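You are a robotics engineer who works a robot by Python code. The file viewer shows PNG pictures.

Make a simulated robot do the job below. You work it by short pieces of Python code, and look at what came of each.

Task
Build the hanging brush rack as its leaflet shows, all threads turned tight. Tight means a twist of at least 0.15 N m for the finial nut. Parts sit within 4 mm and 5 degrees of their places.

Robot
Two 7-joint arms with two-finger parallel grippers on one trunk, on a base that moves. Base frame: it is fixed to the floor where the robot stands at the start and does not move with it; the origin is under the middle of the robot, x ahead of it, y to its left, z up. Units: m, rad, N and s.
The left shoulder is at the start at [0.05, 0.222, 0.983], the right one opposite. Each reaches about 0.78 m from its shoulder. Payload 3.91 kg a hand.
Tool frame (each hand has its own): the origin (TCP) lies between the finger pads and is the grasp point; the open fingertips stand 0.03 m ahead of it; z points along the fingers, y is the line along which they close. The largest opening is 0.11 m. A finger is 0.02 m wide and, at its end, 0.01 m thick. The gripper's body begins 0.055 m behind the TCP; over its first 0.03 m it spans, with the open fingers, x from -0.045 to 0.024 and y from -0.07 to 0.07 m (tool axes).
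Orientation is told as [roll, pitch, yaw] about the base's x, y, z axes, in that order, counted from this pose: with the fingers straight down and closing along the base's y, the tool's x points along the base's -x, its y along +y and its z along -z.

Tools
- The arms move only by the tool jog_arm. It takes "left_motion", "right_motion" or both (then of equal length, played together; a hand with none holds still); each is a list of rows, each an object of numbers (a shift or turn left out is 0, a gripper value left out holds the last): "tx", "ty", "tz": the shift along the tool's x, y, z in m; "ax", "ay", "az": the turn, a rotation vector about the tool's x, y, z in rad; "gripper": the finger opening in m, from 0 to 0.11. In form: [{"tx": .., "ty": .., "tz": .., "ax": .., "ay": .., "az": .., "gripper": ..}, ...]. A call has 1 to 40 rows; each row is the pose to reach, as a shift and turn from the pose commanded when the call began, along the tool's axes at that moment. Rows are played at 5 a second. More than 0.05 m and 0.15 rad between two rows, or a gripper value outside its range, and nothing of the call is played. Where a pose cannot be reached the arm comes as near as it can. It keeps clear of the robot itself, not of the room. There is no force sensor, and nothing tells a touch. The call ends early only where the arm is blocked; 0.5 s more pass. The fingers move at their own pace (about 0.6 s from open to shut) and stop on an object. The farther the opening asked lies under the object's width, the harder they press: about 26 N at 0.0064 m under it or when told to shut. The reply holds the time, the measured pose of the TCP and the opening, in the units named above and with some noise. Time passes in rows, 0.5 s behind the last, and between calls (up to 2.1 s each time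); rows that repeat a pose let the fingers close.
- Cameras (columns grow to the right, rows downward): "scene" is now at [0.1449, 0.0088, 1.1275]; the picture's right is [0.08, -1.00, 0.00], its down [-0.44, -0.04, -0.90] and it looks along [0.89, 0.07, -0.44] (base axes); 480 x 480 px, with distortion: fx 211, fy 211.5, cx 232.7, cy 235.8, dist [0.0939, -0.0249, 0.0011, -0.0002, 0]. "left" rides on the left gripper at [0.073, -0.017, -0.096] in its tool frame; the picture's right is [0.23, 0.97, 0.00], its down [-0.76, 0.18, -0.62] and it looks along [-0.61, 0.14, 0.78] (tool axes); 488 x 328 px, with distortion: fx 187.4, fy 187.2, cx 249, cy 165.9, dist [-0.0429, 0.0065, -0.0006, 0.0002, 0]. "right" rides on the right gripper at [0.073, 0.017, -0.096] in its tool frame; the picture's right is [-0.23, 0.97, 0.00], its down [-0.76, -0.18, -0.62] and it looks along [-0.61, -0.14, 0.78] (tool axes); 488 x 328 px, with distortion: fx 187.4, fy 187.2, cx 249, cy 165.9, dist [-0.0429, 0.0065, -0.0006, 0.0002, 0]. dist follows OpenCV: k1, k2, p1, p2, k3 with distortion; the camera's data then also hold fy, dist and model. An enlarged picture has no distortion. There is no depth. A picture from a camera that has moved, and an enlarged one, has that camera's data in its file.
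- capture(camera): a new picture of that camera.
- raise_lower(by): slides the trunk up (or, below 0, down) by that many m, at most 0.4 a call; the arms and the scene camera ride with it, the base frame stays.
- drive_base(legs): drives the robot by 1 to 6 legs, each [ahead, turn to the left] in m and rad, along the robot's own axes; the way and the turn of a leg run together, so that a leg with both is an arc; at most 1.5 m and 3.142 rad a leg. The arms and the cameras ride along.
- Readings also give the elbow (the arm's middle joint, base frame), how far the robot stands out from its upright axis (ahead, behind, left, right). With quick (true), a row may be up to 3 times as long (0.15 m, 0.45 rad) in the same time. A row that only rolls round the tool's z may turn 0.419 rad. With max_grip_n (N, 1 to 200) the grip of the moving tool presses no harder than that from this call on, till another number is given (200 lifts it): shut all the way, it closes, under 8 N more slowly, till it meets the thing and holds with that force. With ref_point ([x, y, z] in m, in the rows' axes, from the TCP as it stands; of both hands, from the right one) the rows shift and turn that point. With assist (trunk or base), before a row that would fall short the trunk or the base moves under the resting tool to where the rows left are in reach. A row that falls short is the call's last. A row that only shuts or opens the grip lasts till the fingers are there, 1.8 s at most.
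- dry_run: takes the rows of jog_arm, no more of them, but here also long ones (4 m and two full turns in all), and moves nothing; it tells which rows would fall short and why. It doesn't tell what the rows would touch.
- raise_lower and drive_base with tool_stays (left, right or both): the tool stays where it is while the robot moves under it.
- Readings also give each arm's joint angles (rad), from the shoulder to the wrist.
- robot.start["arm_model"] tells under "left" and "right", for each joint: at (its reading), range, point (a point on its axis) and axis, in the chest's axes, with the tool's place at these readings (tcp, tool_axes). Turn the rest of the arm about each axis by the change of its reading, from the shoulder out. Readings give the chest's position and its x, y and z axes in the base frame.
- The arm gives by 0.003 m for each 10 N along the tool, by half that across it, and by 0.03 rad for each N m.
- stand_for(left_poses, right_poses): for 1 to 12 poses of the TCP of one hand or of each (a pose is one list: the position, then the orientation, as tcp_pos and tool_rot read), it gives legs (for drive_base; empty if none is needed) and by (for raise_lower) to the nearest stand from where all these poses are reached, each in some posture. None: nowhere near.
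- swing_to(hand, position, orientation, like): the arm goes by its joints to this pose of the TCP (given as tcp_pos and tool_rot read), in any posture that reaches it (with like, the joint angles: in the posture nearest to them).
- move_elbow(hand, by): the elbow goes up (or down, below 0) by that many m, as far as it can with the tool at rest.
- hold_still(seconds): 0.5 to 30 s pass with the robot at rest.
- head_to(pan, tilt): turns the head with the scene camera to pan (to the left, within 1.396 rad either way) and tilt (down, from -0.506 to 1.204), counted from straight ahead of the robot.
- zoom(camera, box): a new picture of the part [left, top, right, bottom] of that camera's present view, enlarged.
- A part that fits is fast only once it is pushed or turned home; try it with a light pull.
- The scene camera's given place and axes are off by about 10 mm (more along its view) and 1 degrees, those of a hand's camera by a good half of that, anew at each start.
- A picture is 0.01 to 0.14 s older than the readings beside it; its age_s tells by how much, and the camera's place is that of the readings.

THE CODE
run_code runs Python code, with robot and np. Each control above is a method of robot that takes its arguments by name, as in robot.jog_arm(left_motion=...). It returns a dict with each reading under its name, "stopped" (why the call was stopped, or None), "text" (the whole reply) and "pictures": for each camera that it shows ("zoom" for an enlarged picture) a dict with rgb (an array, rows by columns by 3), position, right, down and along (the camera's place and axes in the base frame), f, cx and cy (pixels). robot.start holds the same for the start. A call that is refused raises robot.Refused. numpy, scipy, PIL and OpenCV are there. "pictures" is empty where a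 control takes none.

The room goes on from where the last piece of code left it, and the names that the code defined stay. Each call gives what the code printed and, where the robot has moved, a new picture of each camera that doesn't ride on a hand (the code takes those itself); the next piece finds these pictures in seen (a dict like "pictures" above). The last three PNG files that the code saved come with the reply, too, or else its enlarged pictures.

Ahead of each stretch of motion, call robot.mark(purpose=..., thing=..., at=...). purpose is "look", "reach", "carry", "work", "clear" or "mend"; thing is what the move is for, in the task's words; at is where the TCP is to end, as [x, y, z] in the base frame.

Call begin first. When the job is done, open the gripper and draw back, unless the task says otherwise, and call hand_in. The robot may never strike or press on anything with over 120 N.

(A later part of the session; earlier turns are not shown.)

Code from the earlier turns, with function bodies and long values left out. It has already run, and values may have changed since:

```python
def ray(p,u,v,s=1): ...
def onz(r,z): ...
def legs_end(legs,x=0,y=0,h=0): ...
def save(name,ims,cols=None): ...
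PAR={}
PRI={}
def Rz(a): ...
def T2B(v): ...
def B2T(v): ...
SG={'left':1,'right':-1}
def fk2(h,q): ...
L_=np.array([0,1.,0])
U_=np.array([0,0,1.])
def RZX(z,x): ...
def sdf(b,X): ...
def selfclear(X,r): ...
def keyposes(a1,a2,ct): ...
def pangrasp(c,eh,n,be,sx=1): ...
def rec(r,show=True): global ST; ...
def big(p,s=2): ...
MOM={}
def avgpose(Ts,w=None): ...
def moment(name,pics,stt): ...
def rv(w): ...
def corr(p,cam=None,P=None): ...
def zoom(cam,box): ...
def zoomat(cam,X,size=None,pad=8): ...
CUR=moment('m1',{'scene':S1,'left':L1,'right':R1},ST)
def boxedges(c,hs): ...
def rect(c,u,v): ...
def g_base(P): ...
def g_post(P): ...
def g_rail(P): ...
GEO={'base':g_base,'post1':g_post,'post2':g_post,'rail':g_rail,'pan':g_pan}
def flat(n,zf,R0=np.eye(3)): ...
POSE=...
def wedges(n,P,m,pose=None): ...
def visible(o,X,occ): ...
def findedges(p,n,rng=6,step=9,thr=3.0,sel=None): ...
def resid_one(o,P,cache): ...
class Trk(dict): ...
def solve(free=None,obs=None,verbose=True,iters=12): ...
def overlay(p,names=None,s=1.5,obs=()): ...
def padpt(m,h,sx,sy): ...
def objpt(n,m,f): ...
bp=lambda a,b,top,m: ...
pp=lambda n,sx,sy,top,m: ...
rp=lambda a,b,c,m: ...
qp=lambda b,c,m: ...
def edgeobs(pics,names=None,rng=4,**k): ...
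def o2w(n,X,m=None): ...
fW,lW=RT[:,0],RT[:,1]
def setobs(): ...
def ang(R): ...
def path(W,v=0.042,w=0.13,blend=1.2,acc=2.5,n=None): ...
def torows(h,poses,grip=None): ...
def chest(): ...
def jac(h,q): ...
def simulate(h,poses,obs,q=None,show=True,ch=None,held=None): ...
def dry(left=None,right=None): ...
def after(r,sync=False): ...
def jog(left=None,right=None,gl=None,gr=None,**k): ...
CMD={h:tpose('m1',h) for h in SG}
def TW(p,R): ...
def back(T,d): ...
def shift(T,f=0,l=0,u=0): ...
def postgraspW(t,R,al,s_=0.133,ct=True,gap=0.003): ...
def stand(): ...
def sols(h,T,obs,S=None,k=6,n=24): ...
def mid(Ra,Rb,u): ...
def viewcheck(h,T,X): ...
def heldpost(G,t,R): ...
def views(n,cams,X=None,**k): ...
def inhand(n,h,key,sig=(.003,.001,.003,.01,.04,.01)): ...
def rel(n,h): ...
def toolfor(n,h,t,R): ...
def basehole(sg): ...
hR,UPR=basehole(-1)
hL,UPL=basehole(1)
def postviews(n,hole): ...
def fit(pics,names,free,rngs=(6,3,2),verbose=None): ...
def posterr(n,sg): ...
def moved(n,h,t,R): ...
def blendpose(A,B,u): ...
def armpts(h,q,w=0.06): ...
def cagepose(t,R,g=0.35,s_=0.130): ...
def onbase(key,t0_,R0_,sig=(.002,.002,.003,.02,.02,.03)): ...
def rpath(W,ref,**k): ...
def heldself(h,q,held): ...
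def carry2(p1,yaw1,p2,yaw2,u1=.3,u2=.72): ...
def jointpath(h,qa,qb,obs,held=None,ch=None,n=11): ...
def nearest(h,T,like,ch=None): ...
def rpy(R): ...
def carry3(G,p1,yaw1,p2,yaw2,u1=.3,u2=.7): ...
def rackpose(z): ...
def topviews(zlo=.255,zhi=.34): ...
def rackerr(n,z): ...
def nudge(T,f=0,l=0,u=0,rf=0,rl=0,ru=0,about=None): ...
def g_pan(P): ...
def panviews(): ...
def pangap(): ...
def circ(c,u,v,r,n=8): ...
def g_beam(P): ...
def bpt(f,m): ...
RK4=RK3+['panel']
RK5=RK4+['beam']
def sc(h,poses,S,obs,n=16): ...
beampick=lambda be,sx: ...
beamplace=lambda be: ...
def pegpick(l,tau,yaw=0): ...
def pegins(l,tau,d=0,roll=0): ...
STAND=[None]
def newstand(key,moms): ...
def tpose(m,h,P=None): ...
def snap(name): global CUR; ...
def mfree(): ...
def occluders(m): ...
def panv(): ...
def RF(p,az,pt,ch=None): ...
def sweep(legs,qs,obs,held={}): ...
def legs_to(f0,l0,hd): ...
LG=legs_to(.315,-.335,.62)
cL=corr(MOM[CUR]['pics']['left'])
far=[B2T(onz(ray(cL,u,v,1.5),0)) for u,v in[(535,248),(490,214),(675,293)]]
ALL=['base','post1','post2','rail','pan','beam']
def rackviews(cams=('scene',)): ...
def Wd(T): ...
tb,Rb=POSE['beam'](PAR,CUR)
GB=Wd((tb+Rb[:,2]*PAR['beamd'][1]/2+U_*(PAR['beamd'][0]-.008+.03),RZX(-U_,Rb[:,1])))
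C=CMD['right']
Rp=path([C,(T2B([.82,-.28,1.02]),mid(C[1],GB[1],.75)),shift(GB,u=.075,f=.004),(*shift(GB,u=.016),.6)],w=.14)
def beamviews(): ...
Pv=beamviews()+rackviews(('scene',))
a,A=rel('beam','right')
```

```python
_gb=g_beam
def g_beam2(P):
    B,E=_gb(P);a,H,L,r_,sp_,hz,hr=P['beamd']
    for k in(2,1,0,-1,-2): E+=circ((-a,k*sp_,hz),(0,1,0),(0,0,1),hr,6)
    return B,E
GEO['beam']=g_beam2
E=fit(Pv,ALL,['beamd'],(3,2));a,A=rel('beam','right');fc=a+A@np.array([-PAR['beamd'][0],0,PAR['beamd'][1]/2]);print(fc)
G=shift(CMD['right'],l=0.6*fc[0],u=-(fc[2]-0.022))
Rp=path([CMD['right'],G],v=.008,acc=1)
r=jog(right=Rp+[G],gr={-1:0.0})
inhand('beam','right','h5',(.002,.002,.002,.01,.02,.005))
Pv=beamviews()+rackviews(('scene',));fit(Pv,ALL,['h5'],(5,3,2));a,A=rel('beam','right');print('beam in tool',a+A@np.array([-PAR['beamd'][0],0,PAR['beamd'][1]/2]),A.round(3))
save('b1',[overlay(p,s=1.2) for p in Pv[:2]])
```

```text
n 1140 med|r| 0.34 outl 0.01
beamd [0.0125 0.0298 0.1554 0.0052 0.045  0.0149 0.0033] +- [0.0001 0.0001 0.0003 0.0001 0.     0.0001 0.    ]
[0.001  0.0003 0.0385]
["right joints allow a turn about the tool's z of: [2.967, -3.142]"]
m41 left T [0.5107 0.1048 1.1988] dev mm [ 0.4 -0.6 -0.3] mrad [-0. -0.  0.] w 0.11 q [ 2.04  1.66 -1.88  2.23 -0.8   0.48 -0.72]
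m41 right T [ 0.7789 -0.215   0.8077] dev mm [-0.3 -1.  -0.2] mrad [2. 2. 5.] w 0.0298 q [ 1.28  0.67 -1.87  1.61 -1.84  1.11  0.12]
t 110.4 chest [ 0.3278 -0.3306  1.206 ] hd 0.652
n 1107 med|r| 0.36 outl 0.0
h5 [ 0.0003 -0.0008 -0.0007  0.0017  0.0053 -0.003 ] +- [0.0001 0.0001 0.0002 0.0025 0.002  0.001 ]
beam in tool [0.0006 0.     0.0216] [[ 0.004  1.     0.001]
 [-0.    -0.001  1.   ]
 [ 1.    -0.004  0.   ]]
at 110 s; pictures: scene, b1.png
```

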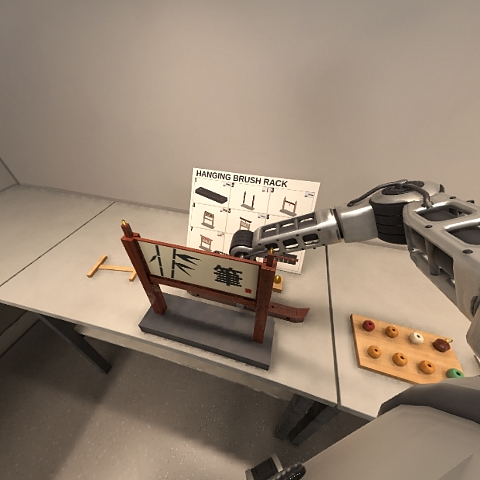

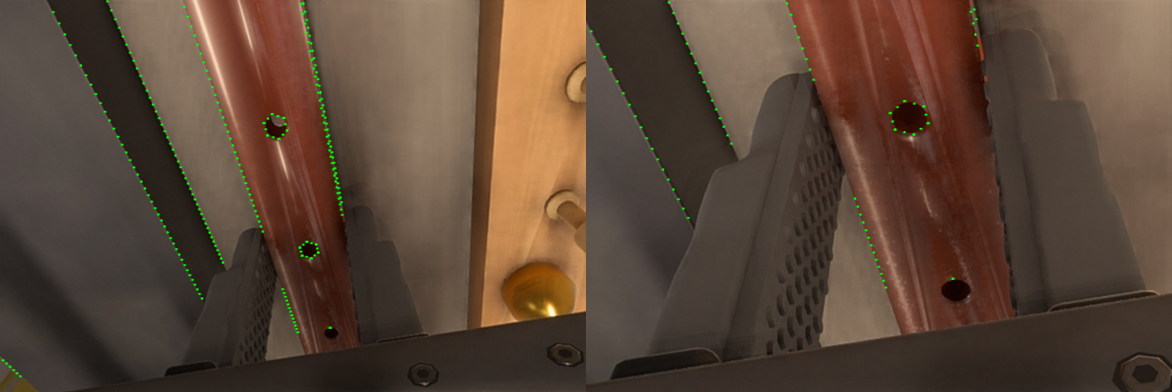

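```python
PAR['beamd'][:]=[0.0128,0.030,0.1554,0.0052,0.045,0.015,0.0033]
a,A=rel('beam','right');HP=(np.array([a+A@np.array([0,y,.016+max(0,abs(y)-.15)*.4]) for y in np.linspace(-.18,.18,13)]),np.full(13,0.017))
C=CMD['right'];UP=shift(C,f=.012,u=.375)
Rp=path([C,(*shift(C,u=.02),.35),shift(C,f=.02,u=.10),shift(C,f=.02,u=.3),UP],v=.04,blend=.8);print(len(Rp))
o0=simulate('right',Rp,RK4[1:],held=HP);dry(right=Rp)
BH=toolfor('beam','right',*rackpose(0.318));c,Rch=chest();qL=np.array(ST['left_joint angles'])
for d,dh in[(.2,-.2),(.22,-.35),(.22,-.5),(.26,-.35),(.25,-.6),(.25,0)]:
    e=legs_end([[-d,dh]]);D=Rz(dh);c2=c+Rch@np.array([e[0],e[1],0]);C2=(c2+D@(UP[0]-c),D@UP[1])
    Cp=path([C2,(T2B([.64,-.22,1.20]),mid(C2[1],BH[1],.7)),shift(BH,u=.035),(*BH,.5)]);n_=len(Cp);Cp+=[shift(BH,u=-.05),shift(BH,u=-.05,f=-.025)]
    o=simulate('right',Cp,RK4,q=o0[-1][0],ch=(c2,D@Rch),show=False)
    print(d,dh,B2T(c2).round(2),B2T(C2[0]).round(2),n_,o[n_-1][0].round(2),o[-1][0].round(2),max(x[1] for x in o)<1e-3,round(min(x[3] for x in o[:n_]),3),o[-1][4].round(2),'left',B2T(c2+D@(CMD['left'][0]-c)).round(2))
```

```text
13
r 0 [ 1.29  0.67 -1.87  1.62 -1.84  1.12  0.13]  base 0.03 elb [ 0.79 -0.47  1.13]
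r 2 [ 1.35  0.71 -1.84  1.68 -1.8   1.18  0.12]  rail 0.034 elb [ 0.8  -0.48  1.15]
r 4 [ 1.48  0.77 -1.78  1.75 -1.68  1.32  0.08]  panel 0.051 elb [ 0.8  -0.49  1.18]
r 6 [ 1.63  0.8  -1.71  1.79 -1.56  1.47  0.07]  panel 0.053 elb [ 0.8  -0.5   1.22]
r 8 [ 1.76  0.8  -1.63  1.78 -1.42  1.62  0.06]  postR 0.066 elb [ 0.8  -0.5   1.25]
r 10 [ 1.9   0.76 -1.56  1.7  -1.3   1.77  0.06]  postR 0.086 elb [ 0.79 -0.5   1.28]
r 12 [ 1.95  0.73 -1.54  1.66 -1.26  1.83  0.06]  postR 0.093 elb [ 0.79 -0.49  1.29]
dry: every row is in reach
0.2 -0.2 [ 0.16 -0.44  1.21] [ 0.64 -0.41  1.18] 17 [ 1.84 -0.34 -2.21  1.23 -2.48  1.75  0.56] [ 1.71 -0.38 -2.23  1.21 -2.54  1.82  0.62] True 0.081 [ 0.49 -0.38  1.23] left [ 0.42 -0.04  1.2 ]
0.22 -0.35 [ 0.13 -0.43  1.21] [ 0.61 -0.48  1.18] 17 [ 1.61 -0.4  -1.95  1.   -2.86  1.66  0.31] [ 1.54 -0.4  -2.03  1.05 -2.86  1.73  0.41] False 0.072 [ 0.46 -0.42  1.19] left [ 0.45 -0.08  1.2 ]
0.22 -0.5 [ 0.13 -0.42  1.21] [ 0.59 -0.54  1.18] 17 [ 1.63 -0.4  -1.94  1.04 -2.86  1.6   0.31] [ 1.56 -0.4  -2.03  1.1  -2.86  1.67  0.41] False 0.064 [ 0.45 -0.46  1.19] left [ 0.5  -0.12  1.2 ]
0.26 -0.35 [ 0.1  -0.45  1.21] [ 0.57 -0.5   1.18] 17 [ 1.59 -0.4  -1.96  0.83 -2.86  1.52  0.28] [ 1.52 -0.4  -2.05  0.89 -2.86  1.59  0.38] False 0.074 [ 0.43 -0.44  1.18] left [ 0.42 -0.1   1.2 ]
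0.25 -0.6 [ 0.1  -0.42  1.21] [ 0.55 -0.58  1.18] 17 [ 1.64 -0.4  -1.95  0.98 -2.86  1.48  0.3 ] [ 1.57 -0.4  -2.04  1.04 -2.86  1.55  0.4 ] False 0.052 [ 0.42 -0.49  1.2 ] left [ 0.49 -0.16  1.2 ]
0.25 0 [ 0.13 -0.48  1.21] [ 0.59 -0.37  1.18] 17 [ 1.79 -0.18 -2.23  1.14 -2.51  1.74  0.51] [ 1.68 -0.24 -2.26  1.12 -2.53  1.79  0.59] True 0.085 [ 0.48 -0.39  1.22] left [ 0.31 -0.05  1.2 ]
at 110 s; pictures: scene
```

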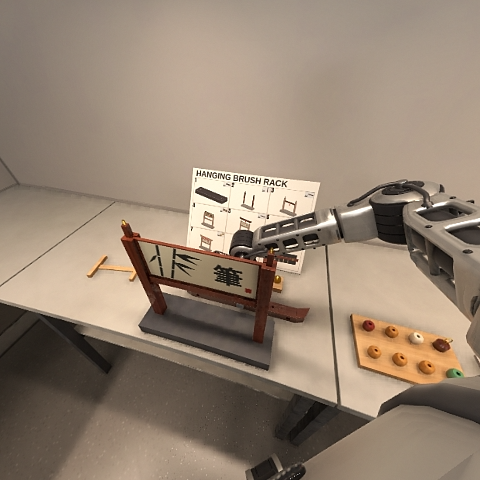

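```python
robot.mark(purpose='carry',thing='top beam',at=shift(BH,u=-.048)[0].tolist())
r=jog(right=Rp)
Pv=[zoom('right',[100,0,380,188]),zoom('right',[170,110,310,204]),zoomat('scene',o2w('beam',[[0,-.19,.03],[0,-.05,0]])),zoomat('scene',o2w('beam',[[0,.19,.03],[0,.05,0]])),zoomat('left',o2w('beam',[[0,.19,.03],[0,-.19,0]]))]+rackviews(('scene',))
fit(Pv,ALL,['h5'],(5,3,2));a,A=rel('beam','right');print('beam in tool',a+A@np.array([-PAR['beamd'][0],0,PAR['beamd'][1]/2]),A.round(3))
save('b1',[overlay(p,s=1) for p in Pv[1:4]])
sweep([[-.24,0]],{h:np.array(ST[h+'_joint angles']) for h in SG},RK4,{'right':HP})
```

```text
["right joints allow a turn about the tool's z of: [2.967, -2.967]"]
m42 left T [0.5106 0.1051 1.1989] dev mm [ 0.3 -0.2 -0.2] mrad [ 0. -0.  1.] w 0.11 q [ 2.05  1.66 -1.89  2.23 -0.8   0.49 -0.71]
m42 right T [ 0.7911 -0.2158  1.1847] dev mm [-0.2 -1.7  1.9] mrad [1. 2. 4.] w 0.0299 q [ 1.96  0.74 -1.54  1.66 -1.25  1.83  0.05]
t 113.4 chest [ 0.3275 -0.3306  1.2042] hd 0.652
n 1284 med|r| 0.36 outl 0.0
h5 [ 0.0004 -0.0008 -0.0002  0.004  -0.0016 -0.0016] +- [0.0001 0.0001 0.0002 0.002  0.0006 0.0009]
beam in tool [ 0.0005 -0.      0.0219] [[-0.003  1.    -0.   ]
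 [-0.003  0.     1.   ]
 [ 1.     0.003  0.003]]
end [ 0.137 -0.476  1.204] 0.652 [(('right', 'postR'), 0.034), (('right', 'panel'), 0.071), (('right', 'postL'), 0.076)]
at 113 s; pictures: scene, b1.png
```

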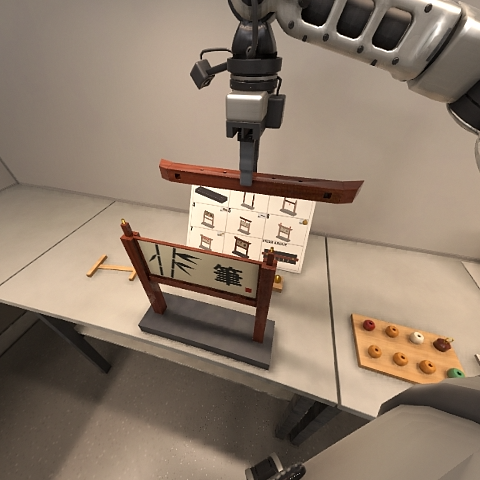

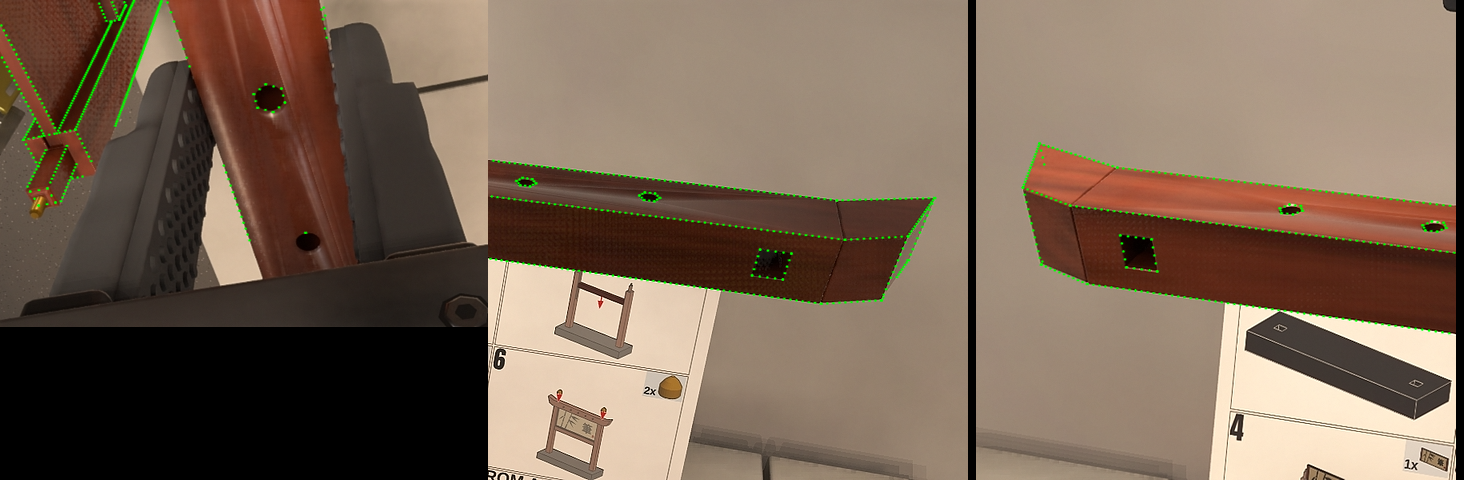

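```python
r=robot.drive_base(legs=[[-0.24,0]]);newstand('mSB2',[]);after(r,sync=True)
PRI['h5']=(PAR['h5'].copy(),np.array([.0005,.0003,.0005,.004,.01,.002]))
Pv=rackviews(('scene','left'))+[zoom('right',[100,0,380,188]),zoom('right',[170,110,310,204]),zoomat('scene',o2w('beam',[[0,.19,.03],[0,.05,0]]))]
E43=fit(Pv,ALL,['h5'],(8,4,2),verbose=['h5','mSB2']);print([PAR[k] for k in mfree()])
BH=Wd(toolfor('beam','right',*rackpose(0.318)));C=CMD['right']
Cp=path([C,(T2B([.63,-.22,1.205]),mid(C[1],BH[1],.75)),shift(BH,u=.035),(*BH,.5)],w=.135)
o=simulate('right',Cp,RK4,held=HP);dry(right=Cp+[shift(BH,u=-.025),shift(BH,u=-.05),shift(BH,u=-.05,f=-.025)])
def arm2arm(qL,qR,held=None):
    X,r1=armpts('left',qL);Y,r2=armpts('right',qR)
    for h,q in(('left',qL),('right',qR)):
        p,R=fk2(h,q)[:2];Fg=np.array([p+R@np.array([0,g*(ST[h+'_width']/2+.006),z]) for g in(-1,1) for z in(.025,0,-.03)])
        if h=='left': X=np.r_[X,Fg];r1=np.r_[r1,[.012]*6]
        else:
            Y=np.r_[Y,Fg];r2=np.r_[r2,[.012]*6]
            if held is not None: Y=np.r_[Y,held[0]@R.T+p];r2=np.r_[r2,held[1]]
    return float((np.linalg.norm(X[:,None]-Y[None],axis=2)-r1[:,None]-r2[None]).min())
qL=np.array(ST['left_joint angles']);print('arm-arm',min(arm2arm(qL,x[0],HP) for x in o))
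save('b1',overlay(MOM[CUR]['pics']['left']))
```

```text
m43 left T [ 0.3316 -0.0334  1.1985] dev mm [0. 0. 0.] mrad [0. 0. 0.] w 0.11 q [ 2.05  1.66 -1.89  2.23 -0.8   0.49 -0.71]
m43 right T [ 0.6099 -0.3552  1.1838] dev mm [0. 0. 0.] mrad [0. 0. 0.] w 0.0299 q [ 1.96  0.74 -1.54  1.66 -1.25  1.83  0.05]
t 115.6 chest [ 0.1456 -0.4668  1.2036] hd 0.648
n 1461 med|r| 0.35 outl 0.0
h5 [ 0.0002 -0.0008 -0.0002  0.006   0.003  -0.0002] +- [0.0001 0.0001 0.0002 0.002  0.0009 0.0009]
mSB2 [-0.001   0.0004  0.0007  0.0003  0.0012 -0.0011] +- [0.0007 0.0007 0.0003 0.0005 0.0005 0.0008]
[array([ 0.0003, -0.0003,  0.0001, -0.0002,  0.0019, -0.0004]), array([0.0001, 0.0002, 0.0005, 0.0003, 0.0001, 0.0005]), array([-0.0014,  0.0002,  0.0002, -0.0006, -0.0007,  0.    ]), array([-0.001 ,  0.0004,  0.0007,  0.0003,  0.0012, -0.0011])]
r 0 [ 1.96  0.73 -1.54  1.67 -1.27  1.83  0.06]  postR 0.059 elb [ 0.6  -0.63  1.29]
r 3 [ 2.03  0.59 -1.61  1.72 -1.53  1.8   0.16]  postR 0.055 elb [ 0.59 -0.59  1.32]
r 6 [ 2.07  0.4  -1.74  1.74 -1.84  1.8   0.29]  postR 0.06 elb [ 0.58 -0.54  1.34]
r 9 [ 2.07  0.18 -1.92  1.66 -2.14  1.82  0.42]  postR 0.069 elb [ 0.55 -0.48  1.34]
r 12 [ 1.93 -0.09 -2.15  1.38 -2.41  1.81  0.52]  postL 0.042 elb [ 0.52 -0.41  1.3 ]
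r 15 [ 1.83 -0.16 -2.23  1.27 -2.48  1.81  0.56]  postL 0.011 elb [ 0.51 -0.39  1.27]
dry: every row is in reach
arm-arm 0.07664470204785118
at 116 s; pictures: scene, b1.png
```

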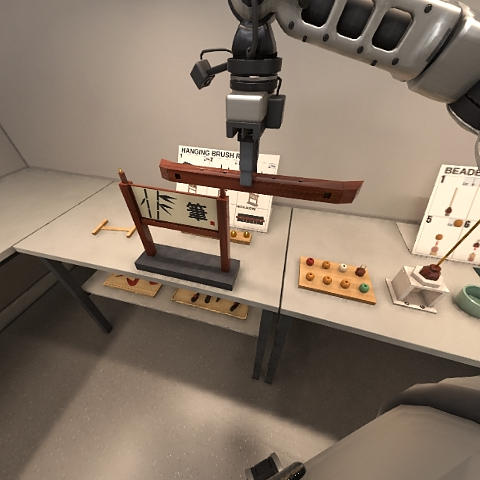

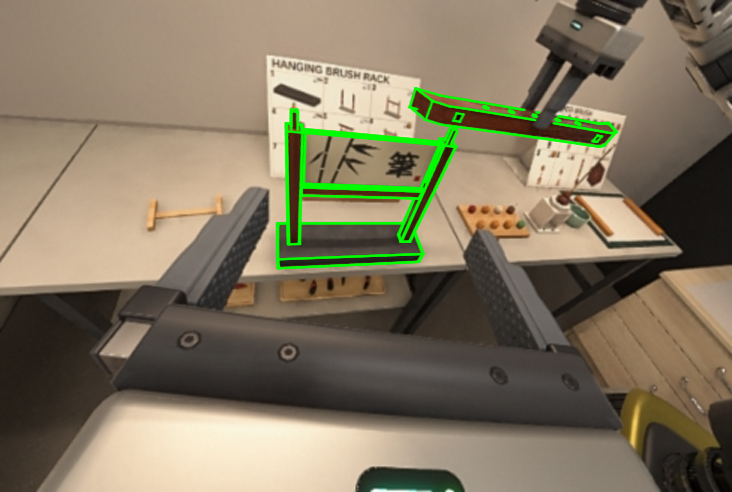

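```python
r=jog(right=Cp)
def beamv():
    out=topviews2()+[zoom('right',[100,0,380,188]),zoom('right',[170,110,310,204]),zoom('right',[0,0,240,161]),zoom('right',[0,110,200,244])]+rackviews(('scene',))[2:]+[zoomat('left',[hL,hR,hL+U_*.15,hR+U_*.15])]
    return out
def topviews2():
    XL=[hL+U_*.24,hL+U_*.36+lW*.06,hL+U_*.3-lW*.05];XR=[hR+U_*.24,hR+U_*.36-lW*.06,hR+U_*.3+lW*.05]
    return [zoomat('scene',XL,50),zoomat('scene',XR,50),zoomat('left',XL,60),zoomat('left',XR,60)]
Pv=beamv();fit(Pv,ALL,['h5'],(6,3,2));rackerr('beam',.318)
save('b1',[overlay(p,s=1) for p in Pv[:4]+Pv[6:8]],3)
```

```text
["right joints allow a turn about the tool's z of: [2.618, -3.665]"]
m44 left T [ 0.3312 -0.0337  1.1986] dev mm [-0.5 -0.4  0.1] mrad [ 0.  0. -0.] w 0.11 q [ 2.05  1.66 -1.89  2.23 -0.8   0.49 -0.71]
m44 right T [ 0.6474 -0.145   1.1281] dev mm [ 0.4 -0.2  1.5] mrad [1. 4. 2.] w 0.0299 q [ 1.85 -0.18 -2.26  1.26 -2.44  1.78  0.58]
t 119.0 chest [ 0.1452 -0.4672  1.2035] hd 0.648
n 1228 med|r| 0.34 outl 0.0
h5 [ 0.0003 -0.001   0.0001  0.     -0.003  -0.0024] +- [0.0001 0.0001 0.0001 0.0021 0.0015 0.0007]
beam centre mm [-1.1   0.06  2.  ] rot mrad [ 0.4 -3.5 -2.6] L [-0.8  0.1  2. ] R [-1.4  0.1  1.9]
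at 119 s; pictures: scene, b1.png
```

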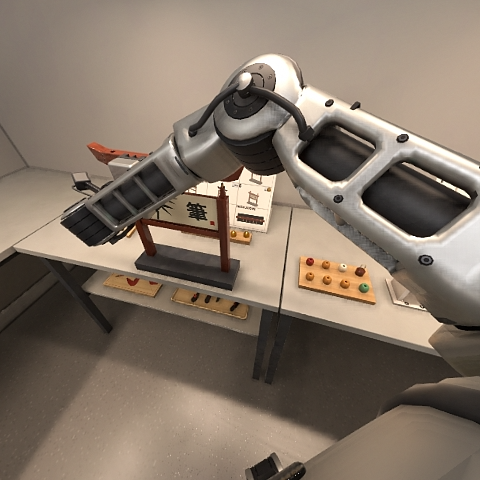

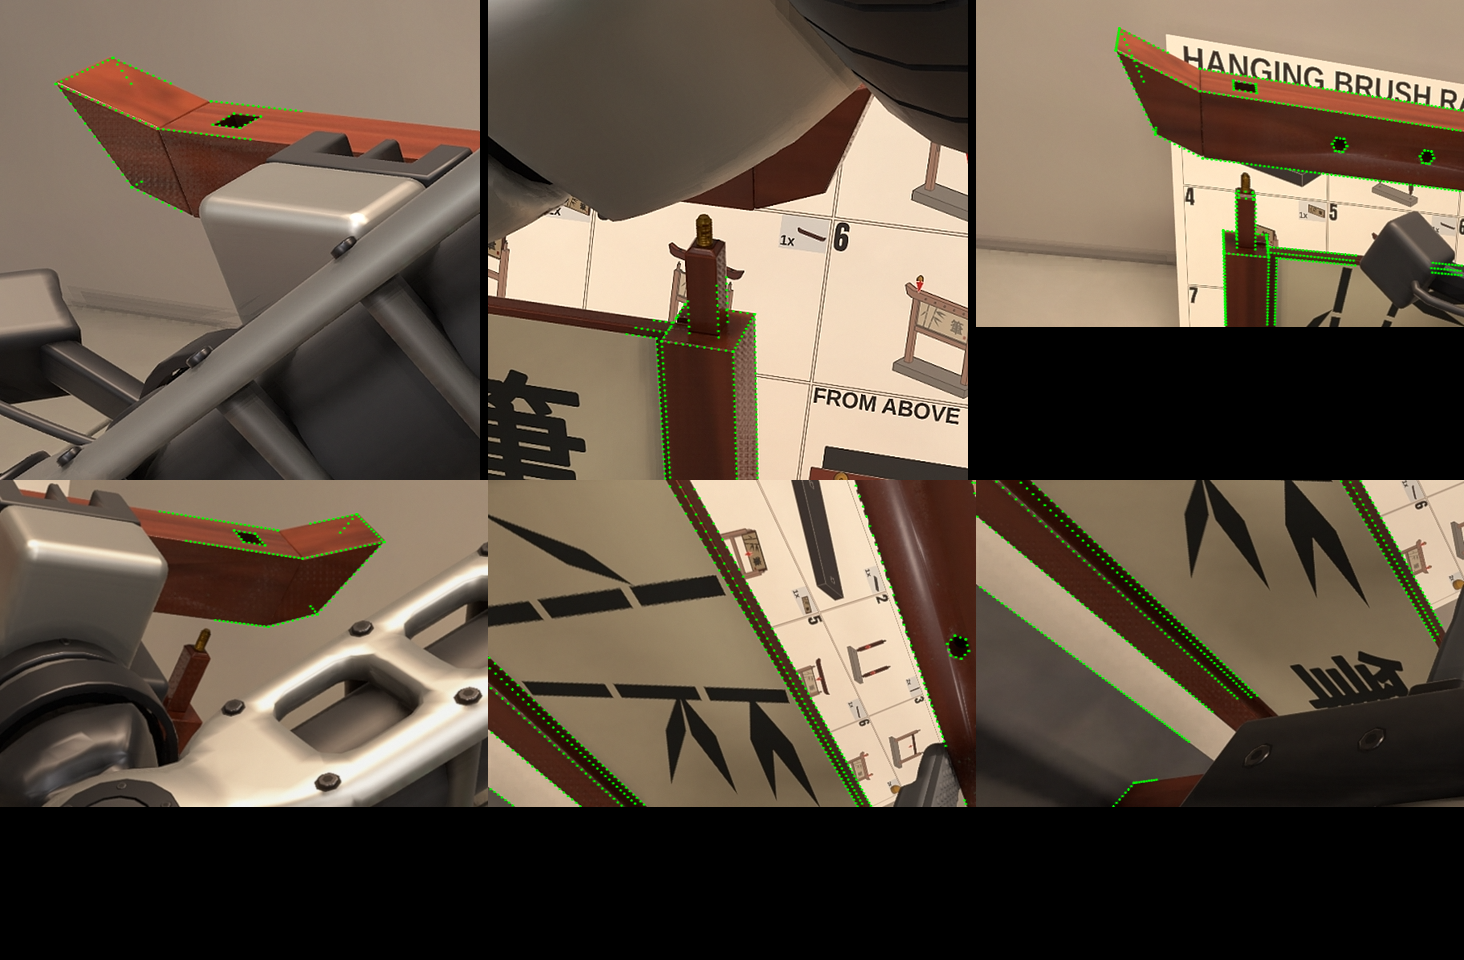

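```python
A=nudge(CMD['right'],f=.0009,ru=.002,rl=.002,about=POSE['beam'](PAR,CUR)[0])
r=jog(right=[shift(A,u=-u) for u in(.003,.009,.015,.019)])
Pv=beamv();fit(Pv,ALL,['h5'],(5,3,2));rackerr('beam',.2972)
save('b1',[overlay(p,s=1) for p in Pv[1:4]],3)
```

```text
["right joints allow a turn about the tool's z of: [2.618, -3.665]"]
m45 left T [ 0.3311 -0.0337  1.1986] dev mm [-0.6 -0.3  0.1] mrad [ 0.  0. -0.] w 0.11 q [ 2.05  1.66 -1.89  2.23 -0.8   0.49 -0.71]
m45 right T [ 0.6471 -0.1452  1.1089] dev mm [-0.8 -0.3  1.2] mrad [1. 3. 0.] w 0.0299 q [ 1.81 -0.19 -2.28  1.25 -2.45  1.78  0.6 ]
t 120.2 chest [ 0.1451 -0.4672  1.2035] hd 0.648
n 1176 med|r| 0.3 outl 0.0
h5 [ 0.0003 -0.001   0.0002  0.0003 -0.0025 -0.0017] +- [0.0001 0.0001 0.0001 0.0021 0.0015 0.0008]
beam centre mm [-0.63 -0.56  3.26] rot mrad [ 0.2 -2.7 -3.2] L [-0.2 -0.6  3.3] R [-1.  -0.6  3.2]
at 120 s; pictures: scene, b1.png
```

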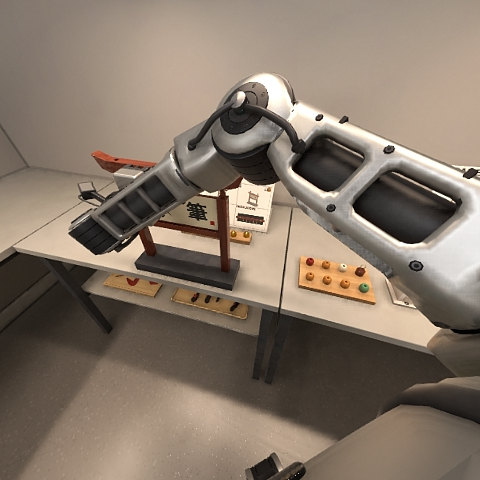

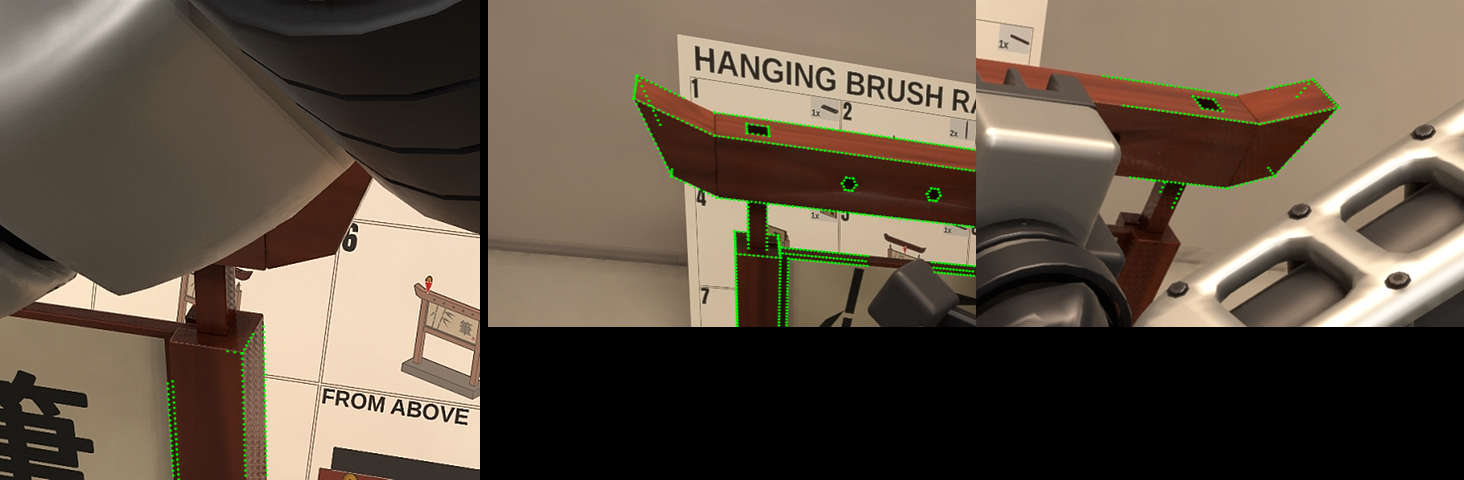

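```python
A=nudge(CMD['right'],f=.0005,l=.0006,ru=.0035,about=POSE['beam'](PAR,CUR)[0])
r=jog(right=[shift(A,u=-u) for u in(.001,.003,.0055,.008)])
Pv=beamv();fit(Pv,ALL,['h5'],(5,3,2));rackerr('beam',.2972)
a,A=rel('beam','right');print('front face in tool',a+A@np.array([-PAR['beamd'][0],0,PAR['beamd'][1]/2]))
save('b1',[overlay(p,s=1) for p in Pv[1:4]],3)
```

```text
["right joints allow a turn about the tool's z of: [2.618, -3.665]"]
m46 left T [ 0.3311 -0.0337  1.1986] dev mm [-0.6 -0.4  0.1] mrad [ 1.  0. -0.] w 0.11 q [ 2.05  1.66 -1.89  2.23 -0.8   0.49 -0.71]
m46 right T [ 0.6475 -0.1444  1.1016] dev mm [-0.9  0.   1.9] mrad [ 1.  3. -3.] w 0.0299 q [ 1.79 -0.2  -2.28  1.23 -2.46  1.78  0.61]
t 121.5 chest [ 0.1451 -0.4672  1.2035] hd 0.648
n 1147 med|r| 0.32 outl 0.0
h5 [ 0.0002 -0.001   0.0003 -0.     -0.0002 -0.0005] +- [0.0001 0.0001 0.0001 0.0021 0.0014 0.0008]
beam centre mm [ 0.31  0.3  -4.86] rot mrad [ 2.2 -1.6  2. ] L [ 0.1  0.3 -4.6] R [ 0.6  0.3 -5.1]
front face in tool [ 0.0003 -0.0002  0.0224]
at 121 s; pictures: scene, b1.png
```

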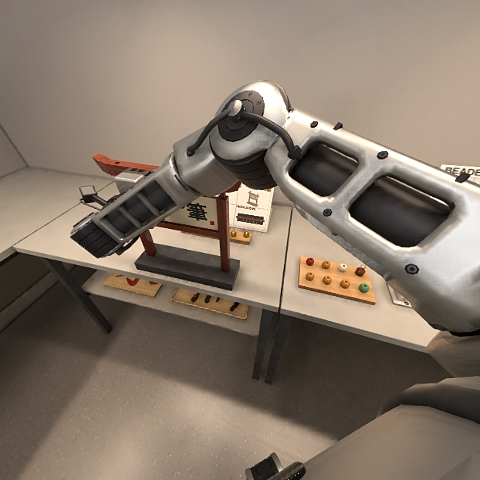

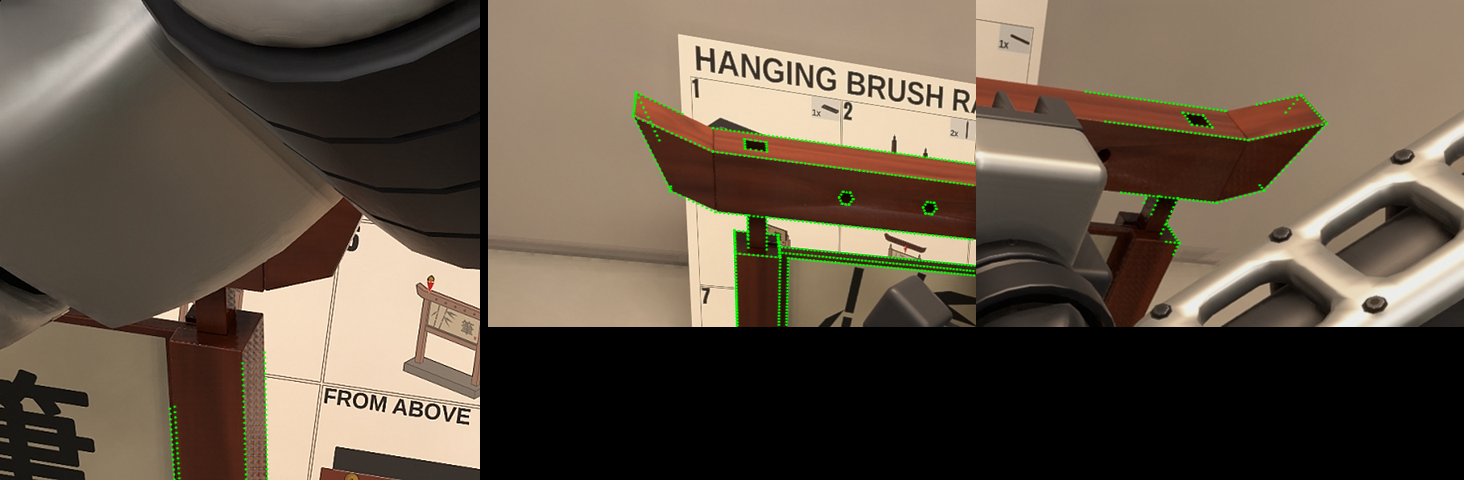

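```python
A=CMD['right']
robot.mark(purpose='work',thing='top beam',at=shift(A,u=-.0223)[0].tolist())
r=jog(right=[shift(A,u=-u) for u in(.003,.009,.015,.020,.0235,.0248)])
Pv=beamv();fit(Pv,ALL,['h5'],(5,3,2));rackerr('beam',.27)
a,A=rel('beam','right');print('front face in tool',a+A@np.array([-PAR['beamd'][0],0,PAR['beamd'][1]/2]))
save('b1',[overlay(p,s=1) for p in Pv[1:4]],3)
```

```text
["right joints allow a turn about the tool's z of: [2.443, -3.665]"]
m47 left T [ 0.33   -0.0342  1.1986] dev mm [-1.6 -0.8  0.1] mrad [ 1. -1. -0.] w 0.11 q [ 2.05  1.66 -1.89  2.23 -0.8   0.49 -0.71]
m47 right T [ 0.6475 -0.1456  1.0789] dev mm [-0.9 -1.1  4. ] mrad [-0. -7. -4.] w 0.0299 q [ 1.73 -0.22 -2.32  1.19 -2.48  1.78  0.64]
t 123.0 chest [ 0.1452 -0.4693  1.2041] hd 0.648
n 969 med|r| 0.31 outl 0.0
h5 [ 0.0001 -0.0011  0.0005  0.0011 -0.0007 -0.0008] +- [0.0001 0.0001 0.0001 0.0022 0.0014 0.0008]
beam centre mm [ 0.12 -0.05  0.74] rot mrad [ -0.8 -11.8  -1.1] L [ 0.3 -0.   0.6] R [-0.  -0.   0.8]
front face in tool [ 0.0002 -0.0002  0.0226]
at 123 s; pictures: scene, b1.png
```

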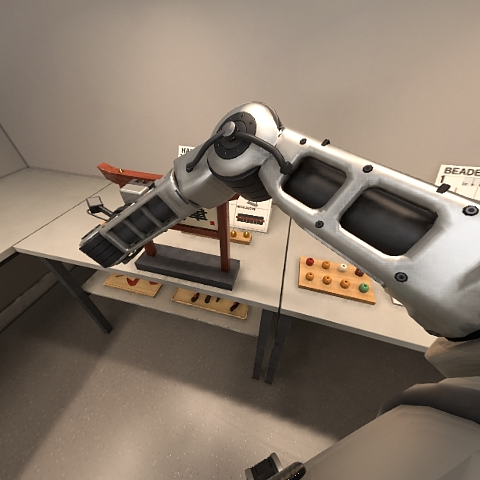

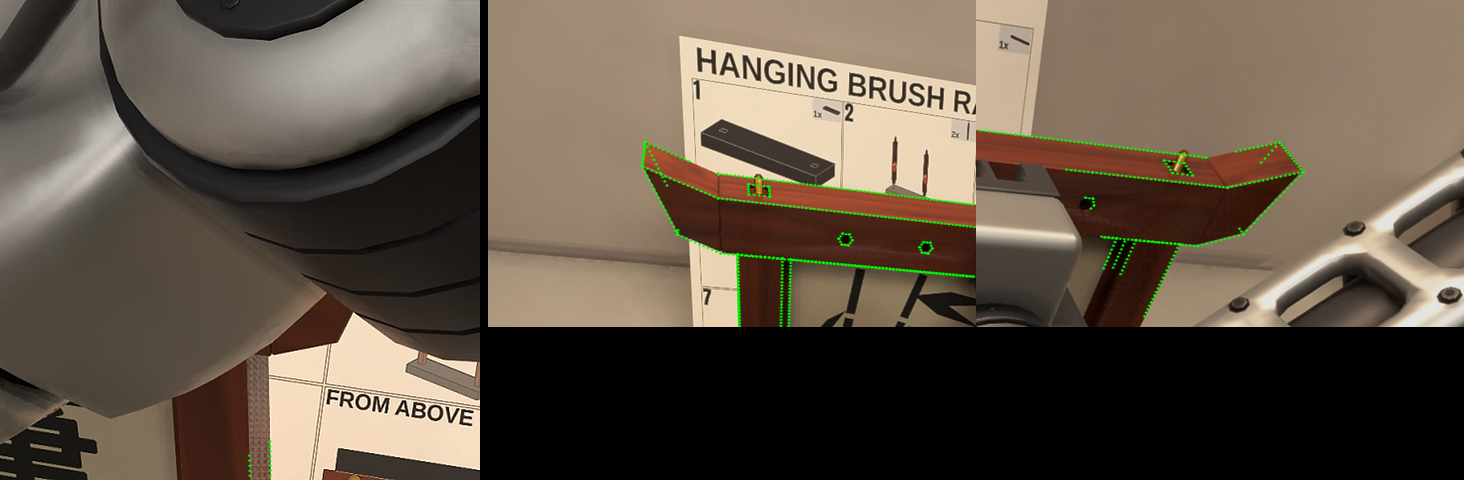

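```python
C=shift(CMD['right'],u=.0025)
robot.mark(purpose='clear',thing='top beam',at=T2B([.655,-.45,1.19]).tolist())
r=jog(right=[C],gr=0.05)
POSE['beam']=onbase('sBeam',lambda P:[0,0,P['based'][2]+.27],np.eye(3),(.002,.002,.003,.01,.03,.01))
Pv=beamv();fit(Pv,ALL,['sBeam'],(5,3,2));rackerr('beam',.27)
W1=TW(np.array([.66,-.445,1.19]),RZX(-U_,L_))
Rp=path([C,(*shift(C,f=-.028),.5),(T2B([.605,-.19,1.15]),mid(C[1],W1[1],.3)),(T2B([.62,-.32,1.19]),mid(C[1],W1[1],.75)),W1],w=.143,blend=.9)
print(len(Rp));o=simulate('right',Rp,RK5);dry(right=Rp);print('arm-arm',min(arm2arm(qL,x[0]) for x in o));print([B2T(p).round(3).tolist() for p,R in Rp[:6]])
sweep([[.24,0]],{'left':qL,'right':o[-1][0]},RK5)
```

```text
["right joints allow a turn about the tool's z of: [2.443, -3.665]"]
m48 left T [ 0.3304 -0.0341  1.1982] dev mm [-1.2 -0.7 -0.2] mrad [1. 1. 0.] w 0.11 q [ 2.05  1.66 -1.89  2.23 -0.8   0.49 -0.71]
m48 right T [ 0.6484 -0.1449  1.0787] dev mm [-0.  -0.5  1.3] mrad [-2. -0. -3.] w 0.0498 q [ 1.74 -0.22 -2.31  1.19 -2.48  1.77  0.63]
t 123.7 chest [ 0.1456 -0.4692  1.2039] hd 0.648
n 1000 med|r| 0.3 outl 0.0
sBeam [-0.     -0.0001  0.0006  0.0008  0.002   0.0025] +- [0.0002 0.0001 0.0001 0.0008 0.0026 0.0014]
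beam centre mm [-0.04 -0.12  0.57] rot mrad [0.8 2.  2.5] L [-0.4 -0.1  0.7] R [ 0.3 -0.1  0.5]
16
r 0 [ 1.74 -0.22 -2.31  1.2  -2.47  1.78  0.64]  beam 0.079 elb [ 0.5  -0.38  1.24]
r 3 [ 1.86 -0.13 -2.15  1.42 -2.33  1.82  0.61]  self 0.1 elb [ 0.51 -0.4   1.28]
r 6 [ 2.    0.16 -1.88  1.64 -2.04  1.79  0.46]  self 0.115 elb [ 0.55 -0.47  1.32]
r 9 [ 2.03  0.48 -1.7   1.76 -1.71  1.77  0.27]  beam 0.138 elb [ 0.59 -0.56  1.32]
r 12 [ 2.03  0.81 -1.6   1.75 -1.41  1.82  0.01]  beam 0.137 elb [ 0.6  -0.66  1.3 ]
r 15 [ 2.03  0.99 -1.6   1.68 -1.27  1.89 -0.18]  beam 0.158 elb [ 0.59 -0.71  1.28]
dry: every row is in reach
arm-arm 0.0636839702837008
[[0.645, -0.145, 1.078], [0.635, -0.146, 1.08], [0.622, -0.152, 1.089], [0.615, -0.162, 1.106], [0.611, -0.175, 1.125], [0.608, -0.191, 1.143]]
end [ 0.337 -0.324  1.204] 0.648 [(('right', 'beam'), 0.047), (('right', 'postR'), 0.081), (('right', 'panel'), 0.12)]
at 124 s; pictures: scene, 728_zoom.png, 729_zoom.png, 730_zoom.png
```

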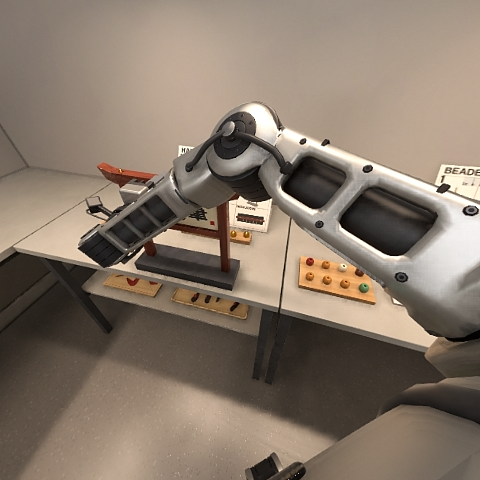

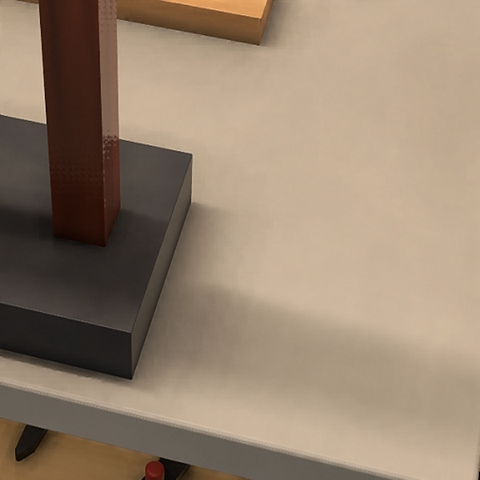

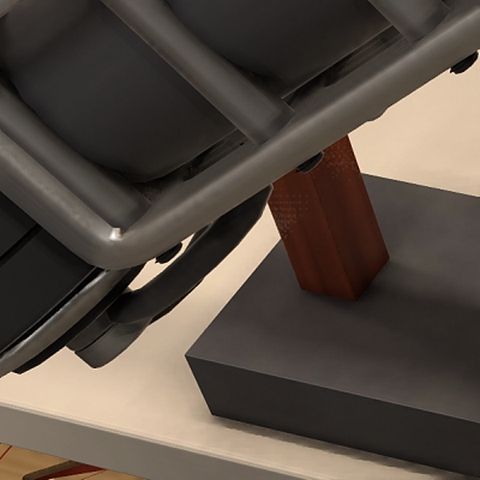

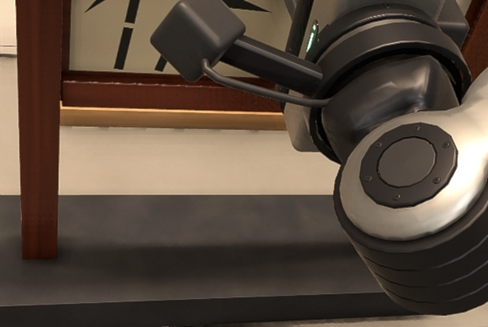

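```python
r=jog(right=Rp)
robot.mark(purpose='reach',thing='first finial nut',at=T2B([.874,-.304,.812]).tolist())
r=robot.drive_base(legs=[[0.212,0]]);newstand('mSB3',[]);after(r,sync=True)
Pv=rackviews(('scene',))+topviews2()+[zoom('right',[0,0,240,161]),zoomat('right',[hR+U_*.31,hR+U_*.2,hR+U_*.3+lW*.1])]
E50=fit(Pv,ALL,['sBeam'],(8,4,2),verbose=['sBeam','mSB3']);print([PAR[k] for k in mfree()])
NX=[T2B([.864,-.2535,.79]),T2B([.874,-.304,.79])]
nz=[zoomat('right',NX,60),zoomat('scene',NX,40),zoomat('scene',[hR+U_*.303],20),zoomat('scene',[hL+U_*.303],20)]
save('b1',[big(p,1.3) for p in nz[:2]]);save('b2',[overlay(p,s=1.3) for p in nz[2:]]);save('b3',overlay(MOM[CUR]['pics']['right']))
```

```text
["right joints allow a turn about the tool's z of: [3.316, -2.793]"]
m49 left T [ 0.3306 -0.0337  1.1984] dev mm [-1.1 -0.3 -0.1] mrad [ 1.  1. -0.] w 0.11 q [ 2.06  1.66 -1.89  2.23 -0.8   0.49 -0.7 ]
m49 right T [ 0.661  -0.4437  1.1923] dev mm [1.  1.3 2.3] mrad [-2. -1. -3.] w 0.0498 q [ 2.06  0.98 -1.63  1.67 -1.26  1.89 -0.19]
t 127.4 chest [ 0.1456 -0.4678  1.2029] hd 0.648
m50 left T [0.5001 0.0958 1.1987] dev mm [0. 0. 0.] mrad [0. 0. 0.] w 0.11 q [ 2.06  1.66 -1.89  2.23 -0.8   0.49 -0.7 ]
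m50 right T [ 0.8313 -0.314   1.1916] dev mm [0. 0. 0.] mrad [0. 0. 0.] w 0.0498 q [ 2.06  0.98 -1.63  1.67 -1.26  1.89 -0.19]
t 129.3 chest [ 0.316  -0.3393  1.2024] hd 0.648
n 1678 med|r| 0.39 outl 0.0
sBeam [ 0.0007  0.0001 -0.0008  0.0019 -0.0095  0.0009] +- [0.0001 0.0001 0.0001 0.0004 0.0017 0.0004]
mSB3 [-0.0004  0.001  -0.0008  0.0014  0.0004  0.0015] +- [0.0007 0.0007 0.0003 0.0005 0.0006 0.0007]
[array([ 0.0001, -0.0004,  0.    ,  0.0004,  0.0004,  0.0001]), array([ 0.0003,  0.0005, -0.0007,  0.0006,  0.0002,  0.0002]), array([-0.0012, -0.0003, -0.0004,  0.0002, -0.0023, -0.0016]), array([-0.0004,  0.001 , -0.0008,  0.0014,  0.0004,  0.0015])]
at 129 s; pictures: scene, b1.png, b2.png, b3.png
```

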